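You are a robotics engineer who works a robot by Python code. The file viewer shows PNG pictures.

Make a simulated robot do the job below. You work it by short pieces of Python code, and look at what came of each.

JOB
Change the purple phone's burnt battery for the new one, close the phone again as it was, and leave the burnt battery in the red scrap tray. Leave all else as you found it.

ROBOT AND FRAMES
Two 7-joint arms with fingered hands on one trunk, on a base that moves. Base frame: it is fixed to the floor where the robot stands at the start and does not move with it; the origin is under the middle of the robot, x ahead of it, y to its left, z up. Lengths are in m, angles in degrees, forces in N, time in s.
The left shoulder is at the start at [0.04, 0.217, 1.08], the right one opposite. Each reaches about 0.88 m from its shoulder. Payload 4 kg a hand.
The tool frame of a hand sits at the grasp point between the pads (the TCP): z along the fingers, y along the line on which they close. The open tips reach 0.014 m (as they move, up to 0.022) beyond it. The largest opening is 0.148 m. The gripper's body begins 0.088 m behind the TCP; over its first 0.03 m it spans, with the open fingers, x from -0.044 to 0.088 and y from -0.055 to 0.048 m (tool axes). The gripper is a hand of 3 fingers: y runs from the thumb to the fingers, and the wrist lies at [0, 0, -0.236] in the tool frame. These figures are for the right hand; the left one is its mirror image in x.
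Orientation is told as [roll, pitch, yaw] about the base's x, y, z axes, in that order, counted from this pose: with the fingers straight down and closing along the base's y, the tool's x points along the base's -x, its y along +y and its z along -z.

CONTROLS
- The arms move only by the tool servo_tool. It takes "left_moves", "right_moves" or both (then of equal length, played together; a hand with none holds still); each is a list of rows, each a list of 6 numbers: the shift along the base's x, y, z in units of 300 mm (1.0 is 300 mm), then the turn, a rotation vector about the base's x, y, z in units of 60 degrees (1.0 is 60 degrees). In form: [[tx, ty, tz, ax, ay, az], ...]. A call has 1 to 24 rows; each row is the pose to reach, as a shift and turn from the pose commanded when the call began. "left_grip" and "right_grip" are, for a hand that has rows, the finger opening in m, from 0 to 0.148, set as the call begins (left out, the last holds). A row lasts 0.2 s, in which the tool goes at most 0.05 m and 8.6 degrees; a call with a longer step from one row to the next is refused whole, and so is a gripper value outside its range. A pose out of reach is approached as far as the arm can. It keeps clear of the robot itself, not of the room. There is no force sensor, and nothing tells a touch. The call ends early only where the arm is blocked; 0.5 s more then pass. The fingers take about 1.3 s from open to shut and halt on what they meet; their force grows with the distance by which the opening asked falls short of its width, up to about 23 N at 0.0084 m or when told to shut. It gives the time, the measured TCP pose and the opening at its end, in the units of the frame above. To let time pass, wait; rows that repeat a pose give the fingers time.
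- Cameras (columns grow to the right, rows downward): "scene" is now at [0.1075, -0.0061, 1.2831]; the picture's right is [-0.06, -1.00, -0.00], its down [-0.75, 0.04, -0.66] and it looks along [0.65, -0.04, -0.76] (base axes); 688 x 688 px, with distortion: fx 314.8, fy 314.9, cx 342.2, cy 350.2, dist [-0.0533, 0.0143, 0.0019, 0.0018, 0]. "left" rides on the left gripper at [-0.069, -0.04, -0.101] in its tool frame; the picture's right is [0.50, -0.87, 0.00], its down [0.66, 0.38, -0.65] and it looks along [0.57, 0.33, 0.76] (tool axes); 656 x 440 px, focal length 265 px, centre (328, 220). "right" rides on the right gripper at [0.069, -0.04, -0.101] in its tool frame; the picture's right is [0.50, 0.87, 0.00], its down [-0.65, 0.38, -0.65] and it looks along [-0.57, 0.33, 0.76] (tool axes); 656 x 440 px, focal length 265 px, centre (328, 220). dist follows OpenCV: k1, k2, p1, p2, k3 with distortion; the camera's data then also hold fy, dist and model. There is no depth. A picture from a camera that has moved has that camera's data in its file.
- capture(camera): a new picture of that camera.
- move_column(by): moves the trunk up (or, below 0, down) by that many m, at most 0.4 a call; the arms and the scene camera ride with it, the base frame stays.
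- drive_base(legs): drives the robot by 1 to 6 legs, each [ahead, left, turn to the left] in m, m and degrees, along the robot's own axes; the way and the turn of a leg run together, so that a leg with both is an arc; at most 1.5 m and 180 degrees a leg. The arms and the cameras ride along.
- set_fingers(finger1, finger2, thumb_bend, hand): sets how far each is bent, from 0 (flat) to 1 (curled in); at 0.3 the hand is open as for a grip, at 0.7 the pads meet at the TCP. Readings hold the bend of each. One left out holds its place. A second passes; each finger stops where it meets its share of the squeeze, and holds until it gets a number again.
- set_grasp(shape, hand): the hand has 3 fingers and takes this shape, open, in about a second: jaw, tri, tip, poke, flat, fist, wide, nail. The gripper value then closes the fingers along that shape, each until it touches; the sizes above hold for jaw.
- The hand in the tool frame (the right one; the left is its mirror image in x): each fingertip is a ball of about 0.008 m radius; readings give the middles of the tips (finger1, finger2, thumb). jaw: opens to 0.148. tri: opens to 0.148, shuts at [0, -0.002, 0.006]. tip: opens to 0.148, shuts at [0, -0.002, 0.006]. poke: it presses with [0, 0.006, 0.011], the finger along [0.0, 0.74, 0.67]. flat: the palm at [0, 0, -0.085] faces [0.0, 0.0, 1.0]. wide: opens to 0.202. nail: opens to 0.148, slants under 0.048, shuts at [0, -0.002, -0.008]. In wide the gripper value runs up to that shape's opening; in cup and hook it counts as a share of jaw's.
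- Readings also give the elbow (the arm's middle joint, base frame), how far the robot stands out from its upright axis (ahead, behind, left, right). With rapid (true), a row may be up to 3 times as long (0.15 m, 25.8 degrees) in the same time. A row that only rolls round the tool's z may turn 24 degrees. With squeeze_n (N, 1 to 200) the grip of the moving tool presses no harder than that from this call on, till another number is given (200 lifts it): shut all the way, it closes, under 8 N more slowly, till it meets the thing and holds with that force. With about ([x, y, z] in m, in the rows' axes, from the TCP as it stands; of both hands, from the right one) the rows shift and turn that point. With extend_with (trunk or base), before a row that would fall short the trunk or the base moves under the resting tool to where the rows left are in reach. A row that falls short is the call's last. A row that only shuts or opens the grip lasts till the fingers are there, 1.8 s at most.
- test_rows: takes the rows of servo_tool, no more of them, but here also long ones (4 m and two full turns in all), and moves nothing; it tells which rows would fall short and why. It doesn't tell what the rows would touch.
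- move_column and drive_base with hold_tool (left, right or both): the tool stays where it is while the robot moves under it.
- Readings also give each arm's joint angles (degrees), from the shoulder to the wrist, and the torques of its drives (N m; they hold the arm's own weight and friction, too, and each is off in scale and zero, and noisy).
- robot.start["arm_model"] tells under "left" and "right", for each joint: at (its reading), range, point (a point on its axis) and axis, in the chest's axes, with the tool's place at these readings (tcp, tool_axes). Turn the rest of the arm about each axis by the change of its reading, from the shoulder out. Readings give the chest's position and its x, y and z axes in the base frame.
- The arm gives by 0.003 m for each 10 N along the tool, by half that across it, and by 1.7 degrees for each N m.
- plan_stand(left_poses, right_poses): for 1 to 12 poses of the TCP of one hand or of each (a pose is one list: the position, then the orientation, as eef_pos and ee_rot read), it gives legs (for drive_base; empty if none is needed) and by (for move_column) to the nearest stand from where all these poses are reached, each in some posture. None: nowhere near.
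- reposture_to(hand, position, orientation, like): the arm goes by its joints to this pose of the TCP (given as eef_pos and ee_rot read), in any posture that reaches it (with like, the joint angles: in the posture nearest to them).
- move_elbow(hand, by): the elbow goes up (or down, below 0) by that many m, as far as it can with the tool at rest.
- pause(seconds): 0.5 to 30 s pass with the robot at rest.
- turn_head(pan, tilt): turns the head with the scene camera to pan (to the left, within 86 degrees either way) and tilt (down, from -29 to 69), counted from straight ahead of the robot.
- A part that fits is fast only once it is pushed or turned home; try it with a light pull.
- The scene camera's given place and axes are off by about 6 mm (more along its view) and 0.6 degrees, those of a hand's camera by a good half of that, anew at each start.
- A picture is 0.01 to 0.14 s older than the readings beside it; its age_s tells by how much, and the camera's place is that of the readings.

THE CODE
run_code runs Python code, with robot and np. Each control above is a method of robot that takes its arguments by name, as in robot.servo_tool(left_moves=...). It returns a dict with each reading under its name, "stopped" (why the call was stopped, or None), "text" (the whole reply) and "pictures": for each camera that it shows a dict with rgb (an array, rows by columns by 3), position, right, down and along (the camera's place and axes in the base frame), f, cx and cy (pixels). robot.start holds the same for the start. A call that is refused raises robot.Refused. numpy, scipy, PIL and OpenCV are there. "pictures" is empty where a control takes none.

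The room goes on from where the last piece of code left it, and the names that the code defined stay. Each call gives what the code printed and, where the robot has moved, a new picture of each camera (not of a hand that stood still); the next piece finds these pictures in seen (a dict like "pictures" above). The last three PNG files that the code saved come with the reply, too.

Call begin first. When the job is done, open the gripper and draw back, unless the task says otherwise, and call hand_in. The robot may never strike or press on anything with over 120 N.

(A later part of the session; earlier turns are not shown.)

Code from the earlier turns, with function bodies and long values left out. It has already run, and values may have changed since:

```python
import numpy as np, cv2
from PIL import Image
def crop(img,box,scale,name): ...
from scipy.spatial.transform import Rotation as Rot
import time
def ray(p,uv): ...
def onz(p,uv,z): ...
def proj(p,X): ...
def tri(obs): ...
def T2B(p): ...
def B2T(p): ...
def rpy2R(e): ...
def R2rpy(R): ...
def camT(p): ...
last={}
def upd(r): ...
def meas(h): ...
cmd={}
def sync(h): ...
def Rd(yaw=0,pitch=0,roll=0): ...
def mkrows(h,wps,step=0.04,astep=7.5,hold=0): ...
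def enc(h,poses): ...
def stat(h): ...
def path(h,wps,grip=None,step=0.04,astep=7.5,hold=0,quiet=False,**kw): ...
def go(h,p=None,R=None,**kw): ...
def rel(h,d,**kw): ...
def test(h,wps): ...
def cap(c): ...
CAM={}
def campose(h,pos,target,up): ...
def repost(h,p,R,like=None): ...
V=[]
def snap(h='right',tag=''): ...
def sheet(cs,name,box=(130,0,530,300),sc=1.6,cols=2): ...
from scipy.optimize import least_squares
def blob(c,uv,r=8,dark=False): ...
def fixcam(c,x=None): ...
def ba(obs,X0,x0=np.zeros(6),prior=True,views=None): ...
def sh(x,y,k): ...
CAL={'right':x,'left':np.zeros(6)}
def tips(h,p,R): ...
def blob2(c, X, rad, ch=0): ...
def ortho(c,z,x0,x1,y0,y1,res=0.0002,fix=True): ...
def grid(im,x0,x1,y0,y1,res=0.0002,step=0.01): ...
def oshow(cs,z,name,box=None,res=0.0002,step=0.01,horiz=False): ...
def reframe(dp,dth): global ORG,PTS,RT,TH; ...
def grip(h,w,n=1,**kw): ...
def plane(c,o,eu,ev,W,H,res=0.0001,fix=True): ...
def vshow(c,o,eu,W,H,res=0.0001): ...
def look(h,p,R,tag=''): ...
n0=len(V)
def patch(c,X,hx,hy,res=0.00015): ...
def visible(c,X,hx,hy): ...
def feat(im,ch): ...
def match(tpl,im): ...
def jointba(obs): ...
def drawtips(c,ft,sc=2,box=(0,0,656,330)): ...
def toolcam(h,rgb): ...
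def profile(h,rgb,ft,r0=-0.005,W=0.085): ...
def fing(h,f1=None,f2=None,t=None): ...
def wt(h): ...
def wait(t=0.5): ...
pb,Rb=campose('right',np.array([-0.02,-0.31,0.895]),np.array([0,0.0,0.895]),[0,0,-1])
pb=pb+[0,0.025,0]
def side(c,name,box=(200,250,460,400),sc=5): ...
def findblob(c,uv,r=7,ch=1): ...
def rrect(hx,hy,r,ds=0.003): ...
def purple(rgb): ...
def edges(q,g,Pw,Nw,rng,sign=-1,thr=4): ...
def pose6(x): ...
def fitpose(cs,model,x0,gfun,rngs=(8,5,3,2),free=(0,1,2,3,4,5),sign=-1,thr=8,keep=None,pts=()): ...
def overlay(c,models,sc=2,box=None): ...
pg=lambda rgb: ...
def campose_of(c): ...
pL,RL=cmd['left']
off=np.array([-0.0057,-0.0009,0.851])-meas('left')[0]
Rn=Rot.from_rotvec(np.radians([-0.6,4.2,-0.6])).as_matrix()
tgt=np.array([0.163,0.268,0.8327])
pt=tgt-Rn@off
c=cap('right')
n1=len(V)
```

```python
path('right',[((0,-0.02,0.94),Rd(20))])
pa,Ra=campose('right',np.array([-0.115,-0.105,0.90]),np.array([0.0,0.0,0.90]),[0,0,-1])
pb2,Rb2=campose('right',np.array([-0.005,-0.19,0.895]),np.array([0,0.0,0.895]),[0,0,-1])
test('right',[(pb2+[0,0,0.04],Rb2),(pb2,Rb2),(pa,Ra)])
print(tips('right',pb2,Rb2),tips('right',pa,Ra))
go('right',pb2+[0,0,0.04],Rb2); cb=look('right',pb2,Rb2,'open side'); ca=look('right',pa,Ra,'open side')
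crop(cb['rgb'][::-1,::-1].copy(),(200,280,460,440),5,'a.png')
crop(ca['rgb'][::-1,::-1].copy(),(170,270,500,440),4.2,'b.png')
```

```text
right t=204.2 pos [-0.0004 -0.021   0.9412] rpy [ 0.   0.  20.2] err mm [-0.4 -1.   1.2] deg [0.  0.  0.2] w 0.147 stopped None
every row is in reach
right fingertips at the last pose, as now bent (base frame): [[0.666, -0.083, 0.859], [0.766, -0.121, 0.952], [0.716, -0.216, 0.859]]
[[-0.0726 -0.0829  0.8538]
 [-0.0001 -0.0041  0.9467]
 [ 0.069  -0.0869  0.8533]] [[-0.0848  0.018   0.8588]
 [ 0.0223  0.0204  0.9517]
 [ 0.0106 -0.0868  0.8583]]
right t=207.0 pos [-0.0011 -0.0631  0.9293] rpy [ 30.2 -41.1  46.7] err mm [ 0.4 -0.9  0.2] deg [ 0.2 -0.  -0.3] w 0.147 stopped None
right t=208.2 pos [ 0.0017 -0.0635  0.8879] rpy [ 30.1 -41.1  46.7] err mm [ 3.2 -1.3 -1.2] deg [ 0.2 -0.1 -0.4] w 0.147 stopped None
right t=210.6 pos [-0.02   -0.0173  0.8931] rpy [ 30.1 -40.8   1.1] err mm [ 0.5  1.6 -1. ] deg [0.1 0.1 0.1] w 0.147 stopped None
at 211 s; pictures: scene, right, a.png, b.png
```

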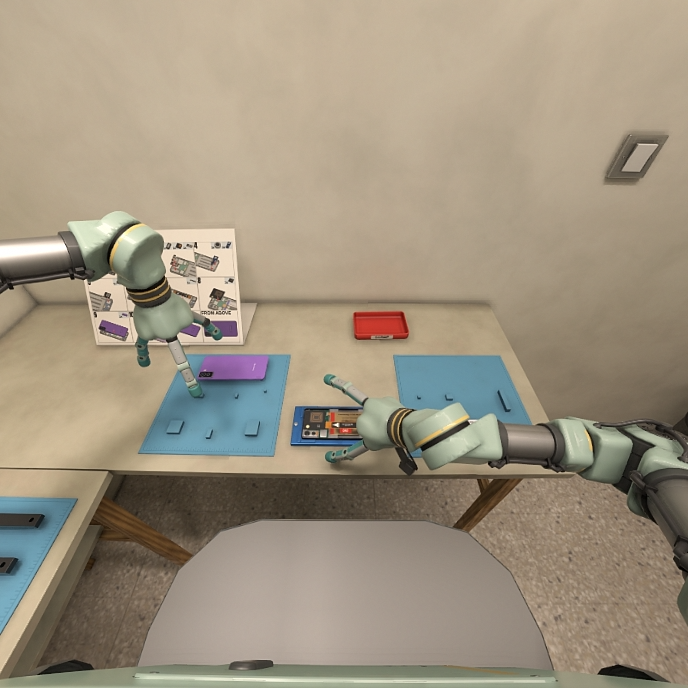

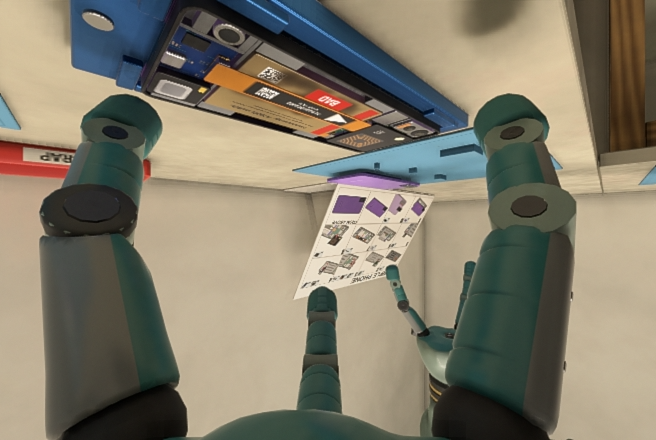

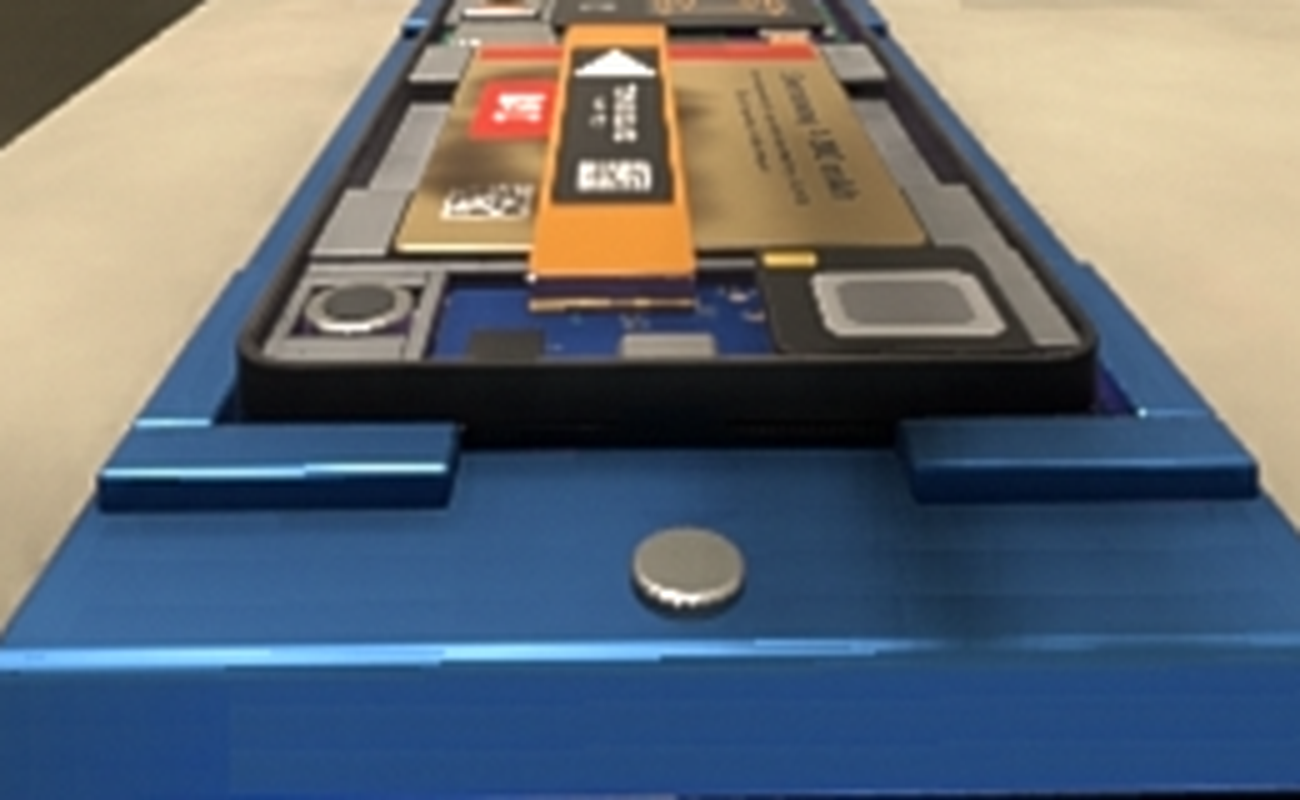

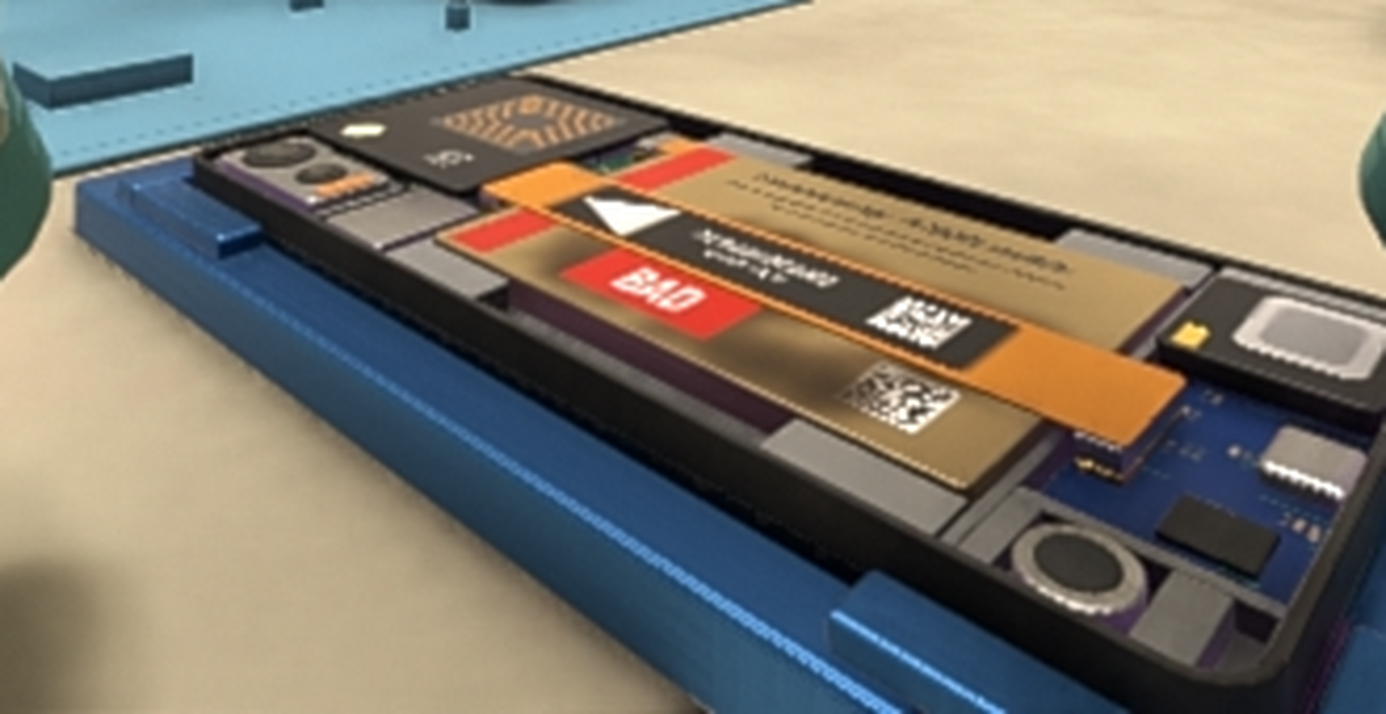

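```python
path('right',[(pa+[0,0,0.06],Ra),((-0.02,-0.05,1.0),Rd(60))])
print(B2T(seen['scene']['position']))
for W in ([((-0.1,-0.05,1.15),Rd(120)),((-0.16,0.0,1.30),Rd(180))],):
    test('right',W)
```

```text
right t=213.8 pos [-0.02   -0.0492  1.0003] rpy [ 0.  0. 60.] err mm [0.  0.8 0.3] deg [ 0. -0. -0.] w 0.147 stopped None
[-0.3624 -0.0022  1.4207]
right hand would fall short: row 2 (row 2: joint 5 at its end (1 is at the shoulder); short by 0.089 m and 32.0 degrees; another posture of the arm reaches the last pose; with extend_with the robot looks for a place from which the rows are in reach)
right fingertips at the last pose, as now bent (base frame): [[0.64, -0.137, 1.294], [0.508, -0.084, 1.294], [0.62, 0.004, 1.294]]
at 214 s; pictures: scene, right
```

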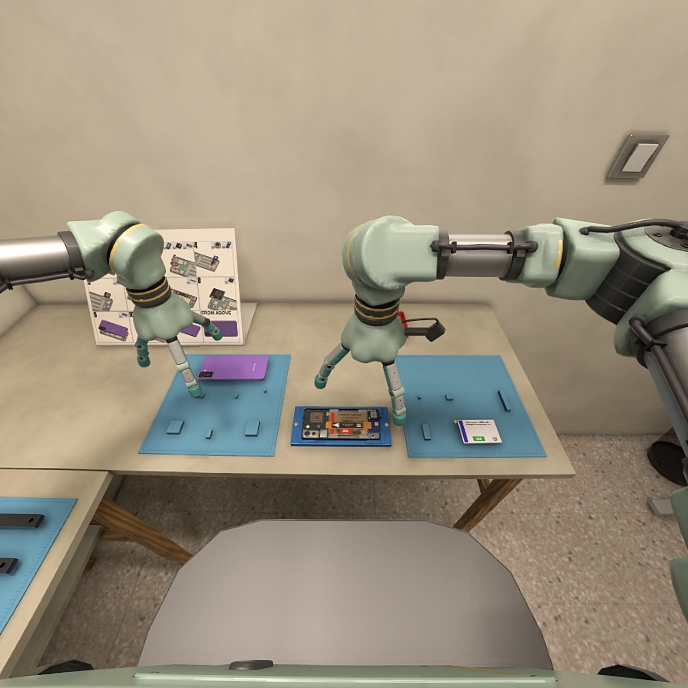

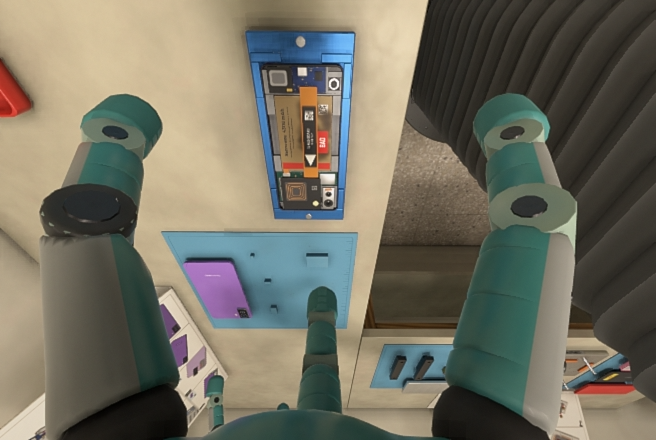

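```python
def Rxz(x,z):
    z=np.array(z,float); z/=np.linalg.norm(z); x=np.array(x,float); x-=z*(x@z); x/=np.linalg.norm(x); return np.stack([x,np.cross(z,x),z],1)
HP=np.array([-0.19,0.0,1.29]); d=HP-B2T(seen['scene']['position']); d/=np.linalg.norm(d)
RH=Rxz(d,(0,1,0))
W=[((-0.06,-0.05,1.08),Rot.from_rotvec([0.5,0,0]).as_matrix()@Rd(120)),((-0.12,-0.02,1.2),Rxz(d,(0,1,-0.3))),(HP,RH)]
test('right',W)
```

```text
right hand would fall short: row 3 (row 3: joint 4 at its end (1 is at the shoulder); short by 0.02 m and 3.0 degrees; the last pose is in reach with the trunk moved by -0.05 m; with extend_with the robot looks for a place from which the rows are in reach)
right fingertips at the last pose, as now bent (base frame): [[0.593, -0.067, 1.214], [0.488, -0.026, 1.301], [0.61, -0.074, 1.355]]
at 214 s; pictures: scene
```

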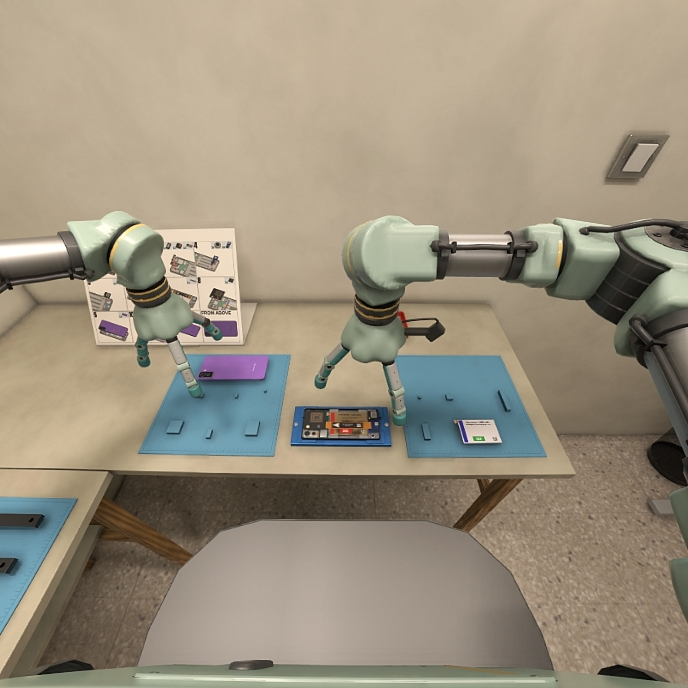

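```python
HP=np.array([-0.17,0.02,1.30]); d=HP-B2T(seen['scene']['position']); d/=np.linalg.norm(d)
RH=Rxz(d,(0,1,-0.08)); W[-1]=(HP,RH)
test('right',W)
upd(robot.set_grasp(shape='nail',hand='right')); grip('right',0.06)
path('right',W)
NP={}
for w in(0.075,0.06,0.048,0.03,0.0):
    grip('right',w,2); wait(1.0); c=cap('scene'); NP[w]=(c,meas('right'),np.array(last['right_fingertips']),cap('right')); print(w,last['right_bend'],last['right_fingertips'])
def sprof(c,pR,ft,res=0.0002):
    p,R=pR
    us=np.arange(-0.07,0.03,res); vs=np.arange(-0.06,0.025,res)
    G=p+us[None,:,None]*R[:,1]+vs[:,None,None]*R[:,2]
    uv=proj(c,G.reshape(-1,3)).reshape(len(vs),len(us),2).astype(np.float32)
    im=cv2.remap(c['rgb'],uv[...,0],uv[...,1],cv2.INTER_CUBIC)
    t=ft[2]; cv2.circle(im,(int((t[1]+0.07)/res),int((t[2]+0.06)/res)),int(0.008/res),(255,255,0),1)
    for z in(-0.01,0,0.01): cv2.line(im,(0,int((z+0.06)/res)),(60,int((z+0.06)/res)),(255,0,0),1)
    return im
ims=[sprof(*NP[w][:3]) for w in(0.075,0.06,0.048,0.03)]
Image.fromarray(np.vstack([np.hstack(ims[:2]),np.hstack(ims[2:])])).save('a.png')
```

```text
every row is in reach
right fingertips at the last pose, as now bent (base frame): [[0.623, -0.064, 1.227], [0.513, -0.014, 1.302], [0.632, -0.056, 1.369]]
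right t=221.5 pos [-0.1699  0.0198  1.2995] rpy [-84.8 -31.8 177.2] err mm [ 0.1 -0.2 -0.5] deg [ 0.2  0.1 -0.1] w 0.0596 stopped None
0.075 [0.49, 0.49, 0.5] [[0.0398, 0.0231, 0.0065], [-0.0404, 0.0235, 0.0058], [0.0001, -0.0459, 0.0058]]
0.06 [0.55, 0.55, 0.45] [[0.033, 0.0182, -0.0005], [-0.0324, 0.0191, -0.0013], [0.0, -0.0387, -0.0007]]
0.048 [0.61, 0.61, 0.49] [[0.0272, 0.0158, -0.0078], [-0.0272, 0.0156, -0.0082], [-0.0001, -0.0312, -0.0084]]
0.03 [0.67, 0.67, 0.55] [[0.0201, 0.0111, -0.0081], [-0.0191, 0.0117, -0.0083], [-0.0004, -0.0235, -0.0077]]
0.0 [0.75, 0.75, 0.64] [[0.0052, 0.0026, -0.0083], [-0.0049, 0.0029, -0.0075], [0.0006, -0.0053, -0.0076]]
at 233 s; pictures: scene, right, a.png
```

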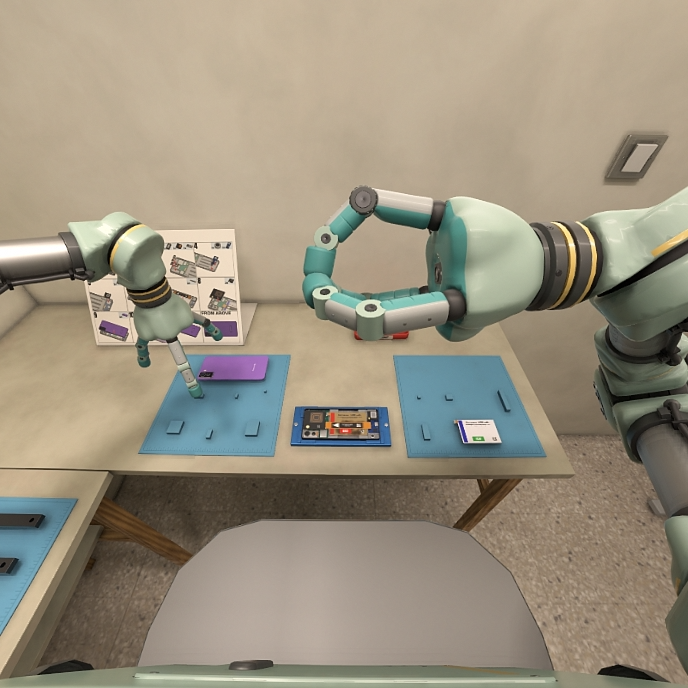

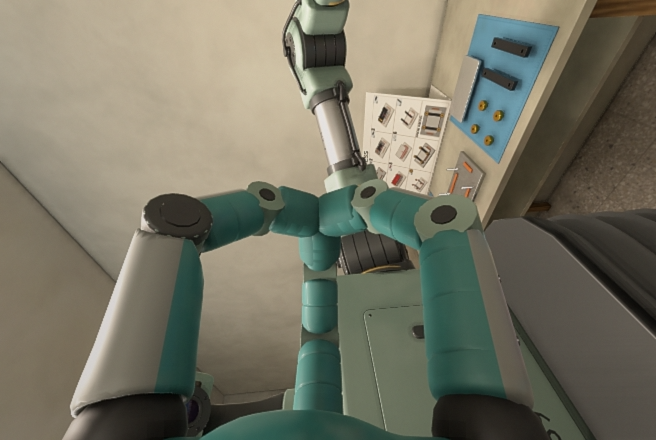

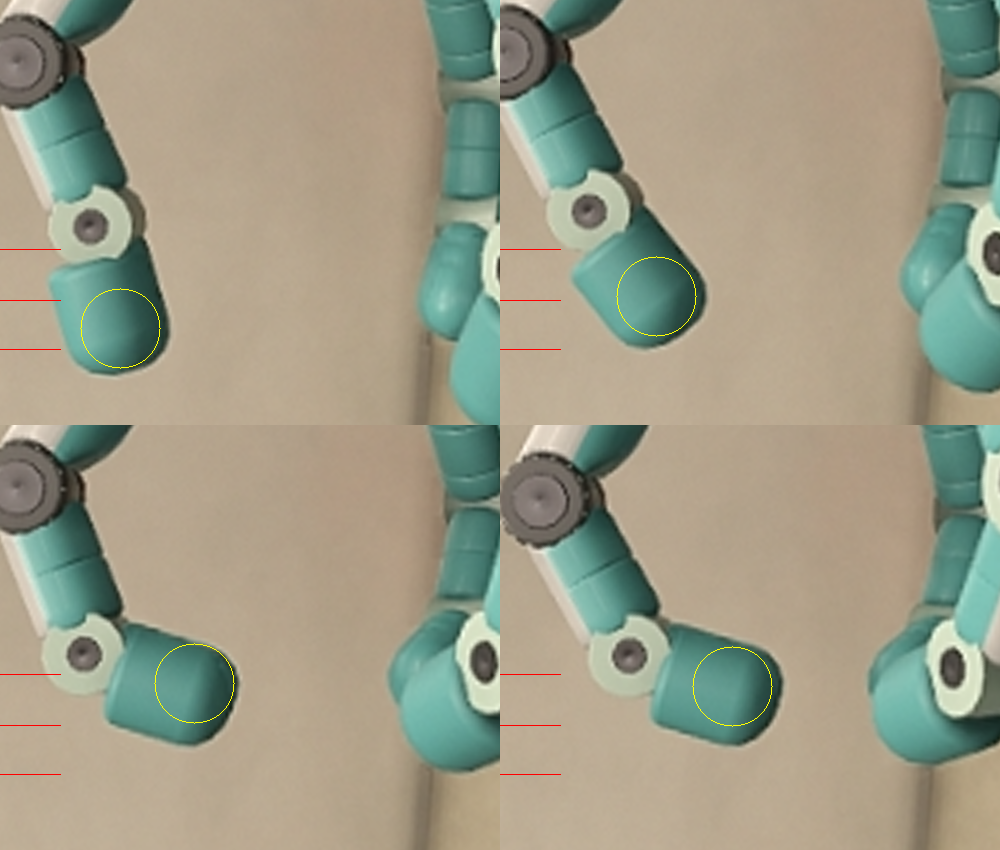

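```python
path('right',[W[1],W[0],((-0.02,-0.12,1.0),Rd(90))])
upd(robot.set_grasp(shape='jaw',hand='right')); grip('right',0.03)
go('right',(0.13,-0.24,0.87),Rd(90)); wait()
def zscan(h,xy,zs):
    for z in zs:
        go(h,(xy[0],xy[1],z),step=0.006,quiet=True,hold=1); p,R=meas(h); t=wt(h); ft=np.array(last[h+'_fingertips'])
        print('cmd %.1f tcp %.1f'%(z*1e3,p[2]*1e3),'balls',np.round(t[:,2]*1e3,1),'r',np.round(np.hypot(ft[:,0],ft[:,1])*1e3,1),'zt',np.round(ft[:,2]*1e3,1))
zscan('right',(0.13,-0.24),[0.845,0.840,0.838,0.837,0.836,0.835,0.834,0.833,0.84])
go('right',(0.13,-0.24,0.87))
upd(robot.set_grasp(shape='nail',hand='right')); grip('right',0.03); wait(1)
zscan('right',(0.13,-0.24),[0.836,0.830,0.828,0.827,0.826,0.825,0.824,0.823,0.822,0.835])
```

```text
right t=237.2 pos [-0.0193 -0.1221  0.999 ] rpy [-0.2  0.1 89.7] err mm [ 0.7 -2.1 -1. ] deg [-0.1 -0.2 -0.3] w 0.0 stopped None
right t=242.4 pos [ 0.1299 -0.2415  0.8714] rpy [ 0.1  0.  90. ] err mm [-0.1 -1.5  1.4] deg [ 0.   0.1 -0. ] w 0.028 stopped None
cmd 845.0 tcp 844.9 balls [839.6 838.8 839.5] r [21.7 23.3 22.6] zt [5.3 6.  5.4]
cmd 840.0 tcp 840.4 balls [835.1 834.3 835. ] r [21.7 23.3 22.6] zt [5.3 6.  5.4]
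cmd 838.0 tcp 838.4 balls [833.1 832.3 833. ] r [21.7 23.3 22.6] zt [5.3 6.  5.4]
cmd 837.0 tcp 838.2 balls [832.5 831.6 832.9] r [22.6 22.4 22.6] zt [5.7 6.5 5.4]
cmd 836.0 tcp 838.1 balls [832.4 831.6 832.7] r [22.6 22.4 22.6] zt [5.7 6.5 5.4]
cmd 835.0 tcp 838.0 balls [832.8 831.6 832.6] r [23.  22.6 22.6] zt [5.2 6.4 5.4]
cmd 834.0 tcp 837.9 balls [832.7 831.5 832.6] r [23.  22.6 22.6] zt [5.2 6.4 5.4]
cmd 833.0 tcp 838.0 balls [832.8 831.5 832.6] r [23.  22.6 22.6] zt [5.2 6.4 5.4]
cmd 840.0 tcp 840.7 balls [835.5 834.2 835.3] r [23.  22.6 22.6] zt [5.2 6.4 5.4]
right t=250.5 pos [ 0.1291 -0.2405  0.8697] rpy [-0.1  0.1 89.8] err mm [-0.9 -0.5 -0.3] deg [-0.1 -0.1 -0.1] w 0.0302 stopped None
cmd 836.0 tcp 836.4 balls [844.2 844.6 844. ] r [23.5 23.5 23.4] zt [-7.8 -8.3 -7.6]
cmd 830.0 tcp 831.2 balls [839.  839.4 838.8] r [23.5 23.5 23.4] zt [-7.8 -8.3 -7.6]
cmd 828.0 tcp 828.7 balls [836.5 836.9 836.3] r [23.5 23.5 23.4] zt [-7.8 -8.3 -7.6]
cmd 827.0 tcp 826.7 balls [834.5 834.9 834.3] r [23.5 23.5 23.4] zt [-7.8 -8.3 -7.6]
cmd 826.0 tcp 826.2 balls [834.  834.4 833.8] r [23.5 23.5 23.4] zt [-7.8 -8.3 -7.6]
cmd 825.0 tcp 824.5 balls [832.3 832.7 832.1] r [23.5 23.5 23.4] zt [-7.8 -8.3 -7.6]
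cmd 824.0 tcp 823.6 balls [831.4 831.8 831.2] r [23.5 23.5 23.4] zt [-7.8 -8.3 -7.6]
cmd 823.0 tcp 823.2 balls [831.  831.2 830.8] r [23.5 23.2 23.4] zt [-7.8 -8.1 -7.6]
cmd 822.0 tcp 823.0 balls [830.8 831.4 830.6] r [23.5 22.5 23.4] zt [-7.8 -8.5 -7.6]
cmd 835.0 tcp 834.3 balls [842.1 842.7 841.9] r [23.5 22.5 23.4] zt [-7.8 -8.5 -7.6]
at 263 s; pictures: scene, right
```

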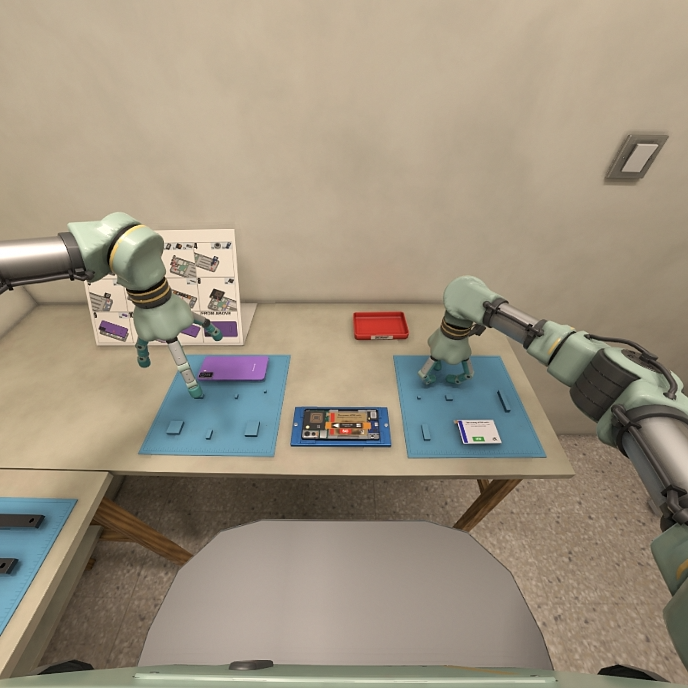

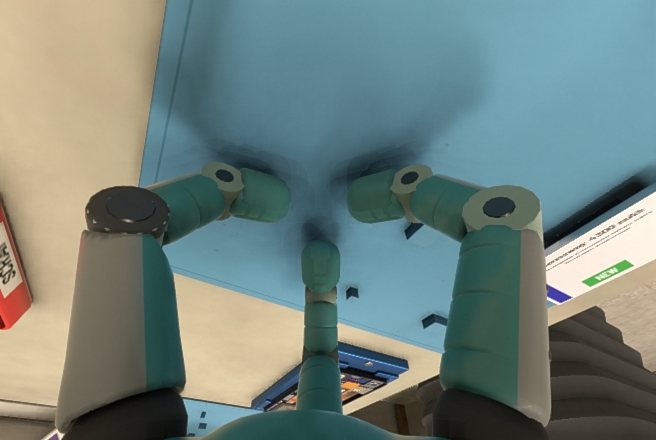

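```python
go('right',(0.13,-0.26,0.88)); upd(robot.set_grasp(shape='jaw',hand='right'))
n2=len(V)
look('right',(0.062,-0.377,0.88),Rd(150),'frest')
look('right',(0.062,-0.377,0.88),Rd(60),'frest')
look('right',(0.062,-0.377,0.88),Rd(-20),'frest')
oshow(V[n2:n2+3],0.829,'a.png',box=(0.02,0.105,-0.42,-0.355),res=0.00015,step=0.005,horiz=True)
```

```text
right t=263.6 pos [ 0.1301 -0.2621  0.8805] rpy [-0.2  0.1 89.9] err mm [ 0.1 -2.1  0.5] deg [-0.1 -0.2 -0.1] w 0.03 stopped None
right t=267.6 pos [ 0.061  -0.3776  0.8801] rpy [  0.   0. 150.] err mm [-1.  -0.6  0.1] deg [ 0. -0.  0.] w 0.1462 stopped None
right t=270.9 pos [ 0.0615 -0.3779  0.8796] rpy [ 0.2  0.1 60. ] err mm [-0.5 -0.9 -0.4] deg [0.  0.2 0. ] w 0.1462 stopped None
right t=274.1 pos [ 0.0618 -0.3773  0.8795] rpy [  0.1   0.3 -19.9] err mm [-0.2 -0.3 -0.5] deg [0.2 0.2 0.1] w 0.1462 stopped None
at 274 s; pictures: scene, right, a.png
```

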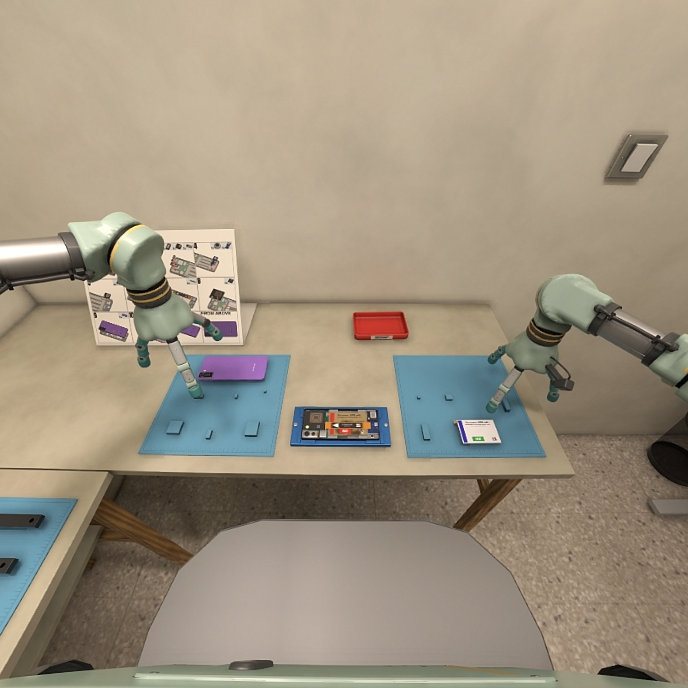

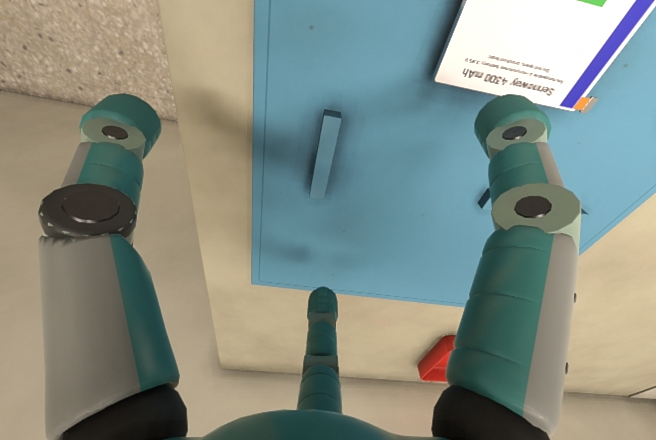

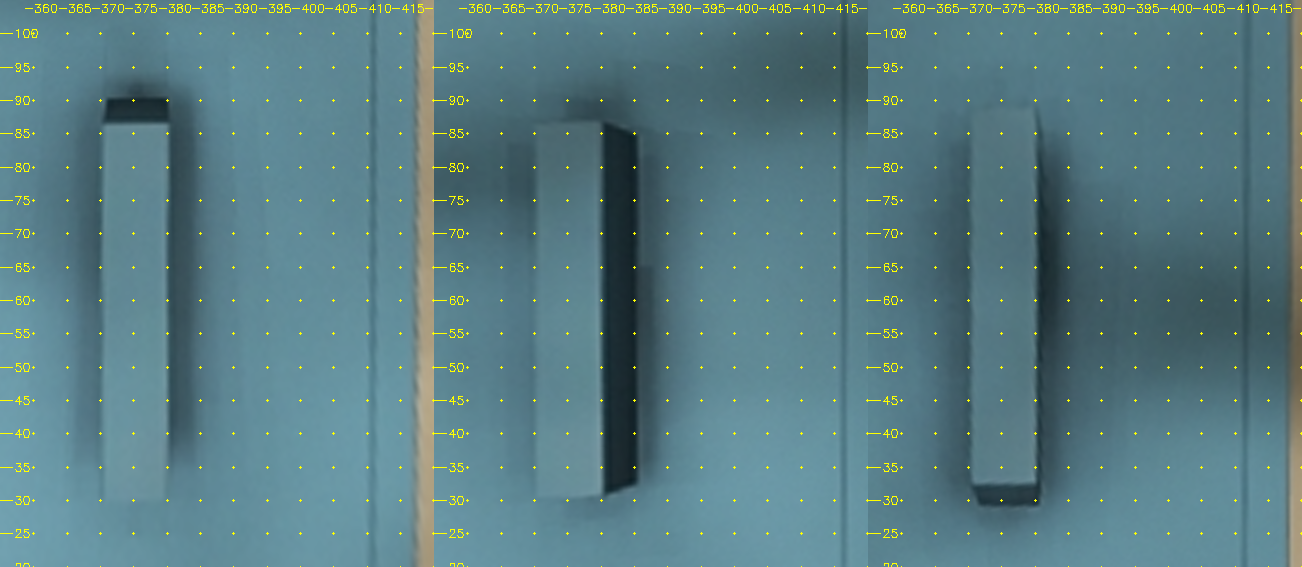

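```python
go('right',(0.0595,-0.3713,0.86),Rd(0))
upd(robot.set_grasp(shape='nail',hand='right')); grip('right',0.034); wait(1)
for t in(8,5,3.5,2.5,1.5):
    z=0.8332-t*0.001
    go('right',(0.0595,-0.3713,z),step=0.008,quiet=True,hold=2)
    grip('right',0.0,2,squeeze_n=5); wait(1)
    p,R=meas('right'); T_=wt('right'); ft=np.array(last['right_fingertips'])
    print(t,'tcp',p,'w',last['right_grip_width'],'gap to rest',np.round([(T_[0,1]+0.3704)*1e3,(T_[1,1]+0.3704)*1e3,(-0.3802-T_[2,1])*1e3],1),'z',np.round(T_[:,2]*1e3,1),'x',np.round(T_[:,0]*1e3,1),last['right_bend'])
    if t in(8,2.5): Image.fromarray(drawtips(snap('right'),ft,sc=4,box=(220,130,440,300))).save('t%d.png'%t)
    grip('right',0.034,2); wait(0.5)
go('right',(0.0595,-0.3713,0.86))
```

```text
right t=275.2 pos [ 0.0588 -0.372   0.8587] rpy [ 0.1  0.1 -0.1] err mm [-0.7 -0.7 -1.3] deg [ 0.1  0.1 -0.1] w 0.1462 stopped None
8 tcp [ 0.0586 -0.3718  0.8257] w 0.0097 gap to rest [4.8 5.7 7.6] z [833.1 834.1 833.2] x [52.6 67.5 59. ] [0.74, 0.73, 0.59]
5 tcp [ 0.0582 -0.3702  0.8294] w 0.007 gap to rest [5.6 4.5 6.3] z [836.7 837.6 837.1] x [52.  65.4 58.1] [0.74, 0.74, 0.59]
3.5 tcp [ 0.0589 -0.3708  0.8307] w 0.0082 gap to rest [5.9 5.8 6.3] z [838.8 839.3 838.5] x [53.4 67.3 59. ] [0.74, 0.74, 0.59]
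2.5 tcp [ 0.0577 -0.3717  0.8313] w 0.0086 gap to rest [4.2 4.5 7.8] z [839.8 839.9 839.4] x [52.  64.9 57.8] [0.74, 0.74, 0.59]
1.5 tcp [ 0.0599 -0.3707  0.8317] w 0.0073 gap to rest [5.4 5.1 5.5] z [839.8 840.1 839.6] x [53.3 67.5 60.2] [0.74, 0.74, 0.59]
right t=309.0 pos [ 0.0596 -0.37    0.8588] rpy [ 0.1  0.1 -0.2] err mm [ 0.1  1.3 -1.2] deg [ 0.1  0.1 -0.2] w 0.0328 stopped None
at 309 s; pictures: scene, right, t8.png, t2.png
```

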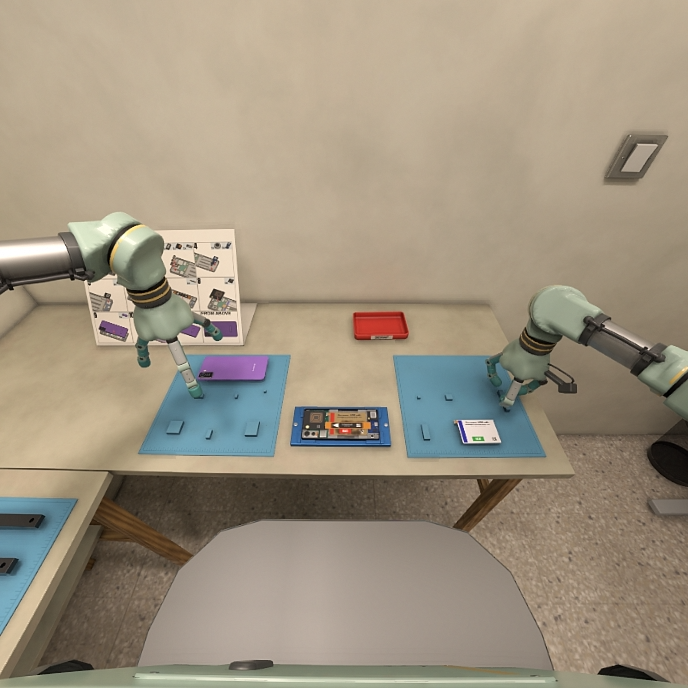

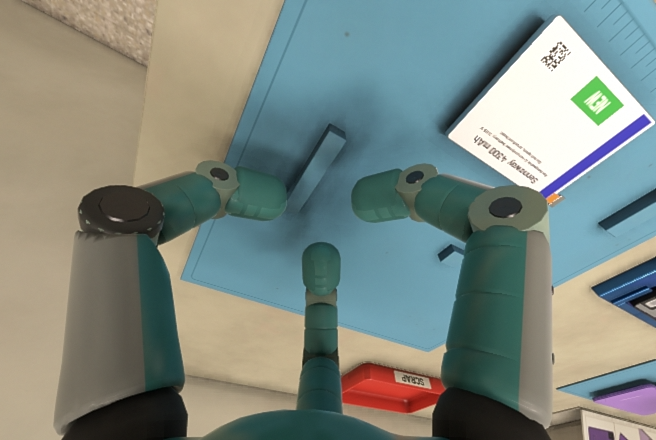

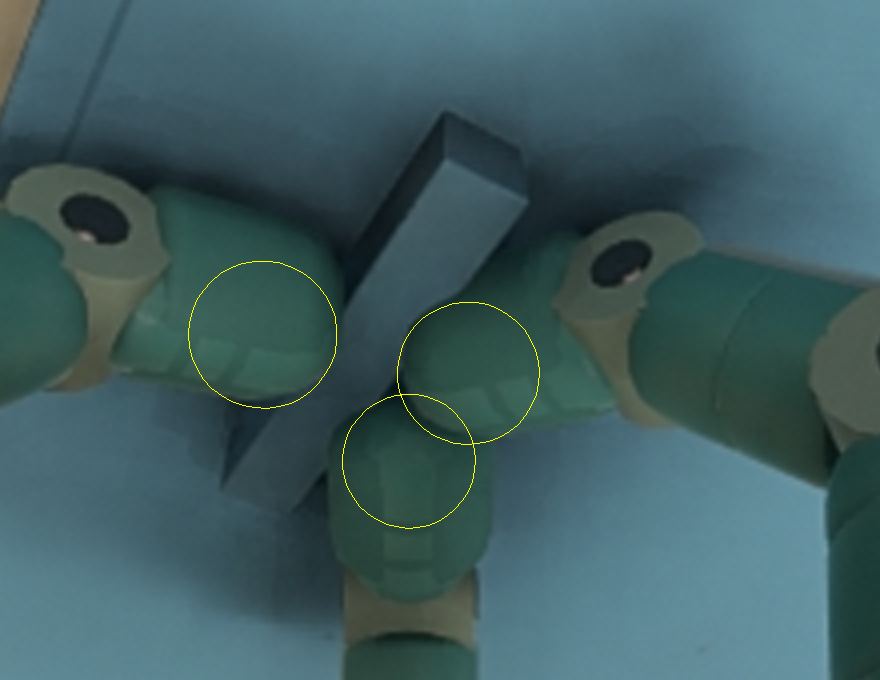

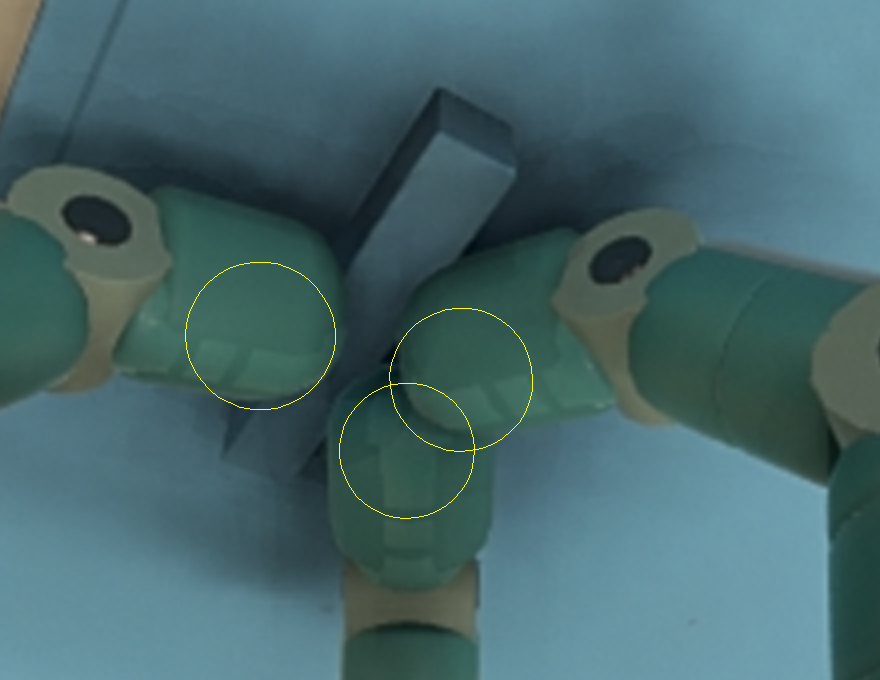

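```python
def adj(c,d):
    q=fixcam(c) if not c.get('fixed') else dict(c)
    q['position']=q['position']+d[:3]; Q=Rot.from_rotvec(d[3:6]).as_matrix()
    for k in('right','down','along'): q[k]=Q@q[k]
    q['fixed']=True; return q
_fix=fixcam
def fixcam(c,x=None):
    return c if c.get('fixed') else _fix(c,x)
def matchobs(cs,FE,mg,vis=True,thr=0.7):
    obs=[]
    for j,e in enumerate(FE):
        hx,hy=e['h']; k=int(round(mg/0.00015))
        if 'tpl' in e: tpl=e['tpl']
        else: tpl=feat(patch(cs[e['ref']],e['X'],hx+mg,hy+mg),e['ch'])[k:-k,k:-k]
        for i,c in enumerate(cs):
            if vis and not visible(c,e['X'],hx,hy): continue
            d,s_=match(tpl,feat(patch(c,e['X'],hx+mg,hy+mg),e['ch']))
            if d is not None and s_>thr: obs.append((i,j,proj(fixcam(c),e['X']+np.array([-d[1],-d[0],0])*0.00015)[0]))
    return obs
def baviews(cs0,FE,its=(0.004,0.002,0.0015)):
    D=np.zeros((len(cs0),6))
    for mg in its:
        cs=[adj(c,d) for c,d in zip(cs0,D)]; obs=matchobs(cs,FE,mg); n=len(cs0)
        X0=np.array([e['X'] for e in FE])
        def f(z):
            q=[adj(c,d) for c,d in zip(cs0,z[:6*n].reshape(-1,6))]; X=z[6*n:].reshape(-1,3)
            r=[proj(q[i],X[j])[0]-uv for i,j,uv in obs]
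            return np.r_[np.ravel(r),(z[:6*n].reshape(-1,6)/np.r_[[0.0006]*3,[np.radians(0.1)]*3]).ravel()*0.2,((X-X0)/0.02).ravel()*0.2]
        o=least_squares(f,np.r_[D.ravel(),X0.ravel()],x_scale=0.001,loss='soft_l1',f_scale=0.4)
        D=o.x[:6*n].reshape(-1,6)
        for e,X in zip(FE,o.x[6*n:].reshape(-1,3)): e['X']=X
    r=f(o.x)[:2*len(obs)]; print('n',len(obs),'rms',np.sqrt((r**2).mean())); print(np.round(np.c_[D[:,:3]*1e3,np.degrees(D[:,3:])],2))
    for j,e in enumerate(FE): print(e.get('n'),np.round(e['X']*1e3,1),sum(o_[1]==j for o_ in obs))
    return [adj(c,d) for c,d in zip(cs0,D)]
def F(n,X,h,ch=1,ref=0): return dict(n=n,X=np.array(X,float),h=h,ch=ch,ref=ref)
FO=[F('screwL',(0,0.097,0.8296),(.0055,.0048),0),F('screwR',(0,-0.097,0.8296),(.0055,.0048),0),
 F('coil',(0.013,0.052,0.8355),(.012,.013),0),F('led',(-0.01,0.0695,0.8355),(.005,.005)),F('nfcqr',(-0.0085,0.0465,0.8355),(.004,.004)),
 F('arrow',(-0.0055,0.01,0.8355),(.0065,.008)),F('flexqr',(-0.0055,-0.038,0.8355),(.0055,.006)),F('flextxt',(-0.0055,-0.014,0.8355),(.005,.012)),
 F('bad',(-0.0185,-0.01,0.8345),(.0042,.007)),F('batqr',(-0.0195,-0.043,0.8345),(.005,.006)),F('battxt',(0.018,-0.018,0.8345),(.006,.024),0),
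 F('spk',(0.0205,-0.07,0.835),(.009,.0075)),F('vib',(-0.028,-0.0645,0.834),(.0055,.0055)),F('cam',(-0.0255,0.056,0.835),(.0045,.0045))]
CO=baviews(V[n1:n1+6],FO)
oshow([CO[0],CO[3]],FO[9]['X'][2],'a.png',box=(-0.05,0.05,-0.10,0.10),res=0.00015)
```

```text
n 68 rms 0.10139983780734384
[[-1.39  0.02 -0.58  0.01 -0.07 -0.09]
 [ 0.05  0.81  0.32 -0.03 -0.   -0.04]
 [ 0.91  0.73  0.68 -0.02 -0.07 -0.08]
 [ 1.25 -0.24 -0.36  0.08 -0.03 -0.09]
 [ 0.22 -0.32 -0.02 -0.12  0.04  0.22]
 [-1.56 -1.02 -0.01  0.19  0.09  0.08]]
screwL [ -1.2  96.4 830.2] 2
screwR [ -1.3 -97.2 829.2] 1
coil [ 12.3  52.  836.1] 4
led [-10.2  69.2 836.1] 5
nfcqr [ -8.7  46.3 836.2] 6
arrow [ -6.1  10.  835.9] 6
flexqr [ -6.1 -37.6 835.8] 6
flextxt [ -6.1 -14.  835.9] 6
bad [-18.6  -9.7 835.2] 6
batqr [-19.5 -42.2 835. ] 6
battxt [ 17.  -17.9 835.5] 6
spk [ 19.6 -69.3 835.9] 4
vib [-28.5 -63.9 833.6] 4
cam [-25.   55.4 835.3] 6
at 309 s; pictures: a.png
```

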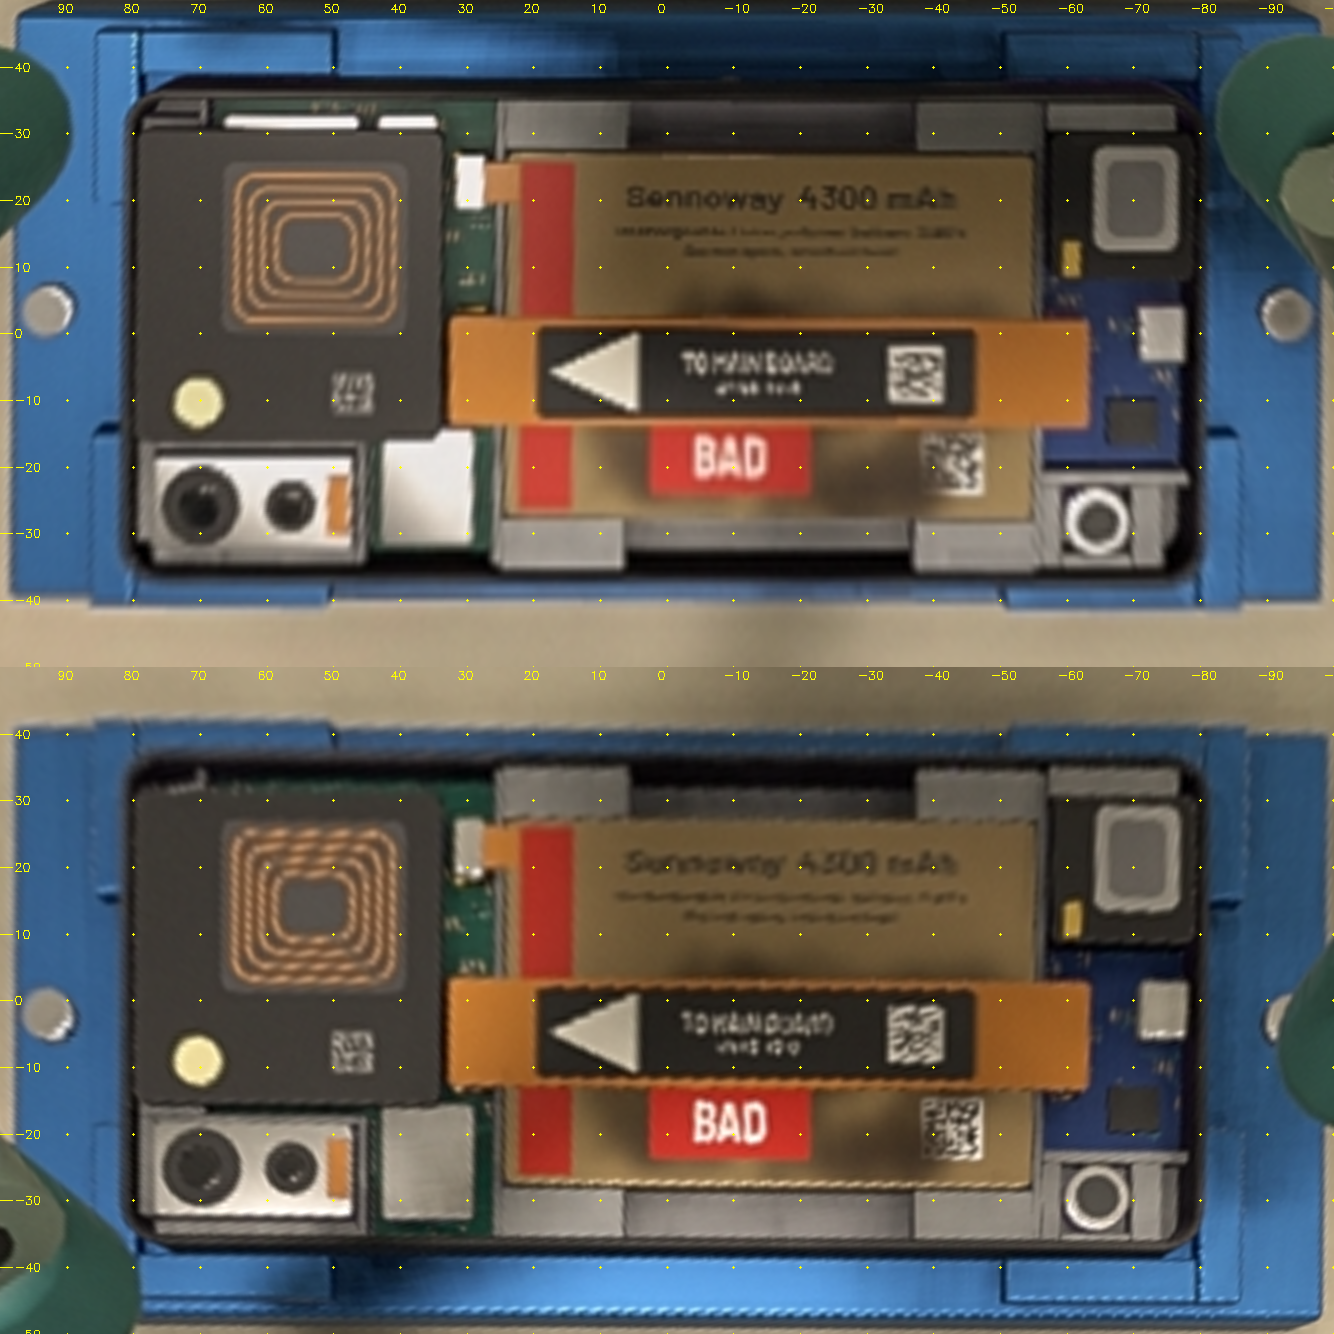

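```python
from scipy.sparse import lil_matrix
def globalba(groups):
    views=[];obs=[];FEs=[]
    for idx,FE_ in groups:
        cs=[V[i] for i in idx]; ob=matchobs(cs,FE_,0.003)
        obs+=[(i+len(views),j+len(FEs),uv) for i,j,uv in ob]; views+=cs; FEs+=FE_
    n=len(views); X0=np.array([e['X'] for e in FEs]); by=[[k for k,o in enumerate(obs) if o[0]==i] for i in range(n)]
    UV=np.array([o[2] for o in obs]); J=np.array([o[1] for o in obs])
    def f(z):
        D=z[12:12+6*n].reshape(-1,6); X=z[12+6*n:].reshape(-1,3); r=np.zeros((len(obs),2))
        for i,c in enumerate(views):
            if not by[i]: continue
            q=_fix(c,z[:6] if c['hand']=='right' else z[6:12]); q['fixed']=True; q=adj(q,D[i])
            r[by[i]]=proj(q,X[J[by[i]]])-UV[by[i]]
        return np.r_[r.ravel()/0.15,(D/np.r_[[0.0005]*3,[np.radians(0.08)]*3]).ravel(),(z[:12].reshape(2,6)/np.r_[[0.003]*3,[np.radians(0.35)]*3]).ravel(),((X-X0)/0.02).ravel()]
    o=least_squares(f,np.r_[CAL['right'],CAL['left'],np.zeros(6*n),X0.ravel()],x_scale=0.001,loss='soft_l1',f_scale=2.5,max_nfev=12)
    CAL['right'],CAL['left']=o.x[:6].copy(),o.x[6:12].copy(); D=o.x[12:12+6*n].reshape(-1,6)
    sd=np.sqrt(np.diag(np.linalg.inv(o.jac.T@o.jac)))
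    for k,h in enumerate(('right','left')): print(h,np.round(CAL[h][:3]*1e3,2),np.round(np.degrees(CAL[h][3:]),2),'sd',np.round(sd[6*k:6*k+3]*1e3,2))
    print('px rms',np.sqrt((f(o.x)[:2*len(obs)]**2).mean())*0.15,'view noise',np.round(D[:,:3].std(0)*1e3,2),np.round(np.degrees(D[:,3:].std(0)),2))
    for e,X in zip(FEs,o.x[12+6*n:].reshape(-1,3)): e['X']=X
    return views,D
i1=[0,1,2,3,4,5,6,7,8,9,18,19,20,21,22]
FC=[F('sR',(0,-0.097,0.8296),(.0055,.0048),0,1),F('sL',(0,0.097,0.8296),(.0055,.0048),0,5),F('flash',(-0.0097,0.0687,0.838),(.004,.004),1,5),F('logo',(0,-0.051,0.838),(.015,.005),1,1),F('lens1',(-0.0255,0.0695,0.840),(.007,.007),1,5),F('lens2',(-0.0255,0.0565,0.840),(.0055,.0055),1,5)]
FB=[F('new',(-0.0423,-0.283,0.8337),(.007,.014),0,3),F('qr',(-0.043,-0.317,0.8337),(.006,.007),0,3),F('txt',(-0.004,-0.275,0.8337),(.006,.014),0,1),F('txt2',(-0.004,-0.303,0.8337),(.006,.014),0,1),F('tab',(-0.001,-0.247,0.8337),(.006,.008),2,1)]
t0=time.time()
for it in range(2): views,D=globalba([(i1,FC),(list(range(n0,n0+5)),FB),(list(range(n1,n1+6)),FO)])
print(time.time()-t0)
for e in FC+FB+FO: print(e['n'],np.round(e['X']*1e3,1),end='; ')
```

```text
right [ 2.88 -4.72  1.15] [-0.6   0.51 -0.42] sd [0.31 0.47 0.79]
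left [-1.27  1.39 -1.65] [ 0.32  0.41 -0.37] sd [0.47 0.64 0.8 ]
px rms 0.13967714410731602 view noise [0.7  0.34 0.46] [0.01 0.01 0.01]
right [ 2.75 -4.37  0.8 ] [-0.56  0.55 -0.35] sd [0.3  0.45 0.78]
left [-1.2   1.41 -2.03] [ 0.28  0.4  -0.38] sd [0.47 0.62 0.79]
px rms 0.12387840261738209 view noise [0.7  0.33 0.47] [0.01 0.01 0.01]
55.11216926574707
sR [ -0.9 -98.8 830.3]; sL [  0.5  96.6 829.9]; flash [ -9.7  68.5 838. ]; logo [ -0.2 -52.7 838.2]; lens1 [-25.5  69.1 840.2]; lens2 [-25.5  56.  840.2]; new [ -40.9 -282.7  833.6]; qr [ -41.7 -317.   833.5]; txt [  -6.7 -274.3  833.7]; txt2 [  -6.8 -302.8  833.6]; tab [  -3.6 -245.9  833.8]; screwL [ -1.7  96.5 830. ]; screwR [ -2.  -97.  829.5]; coil [ 12.   52.  836.2]; led [-10.1  69.  836.1]; nfcqr [ -8.8  46.2 836.1]; arrow [ -6.2   9.9 836.1]; flexqr [ -6.3 -37.4 836. ]; flextxt [ -6.4 -14.1 836.1]; bad [-18.7  -9.6 835.4]; batqr [-19.4 -41.8 835.2]; battxt [ 16.3 -18.  835.6]; spk [ 18.8 -69.1 836.1]; vib [-28.4 -63.2 834. ]; cam [-24.4  54.9 835.4];
at 309 s; pictures: none, as the robot has not moved
```

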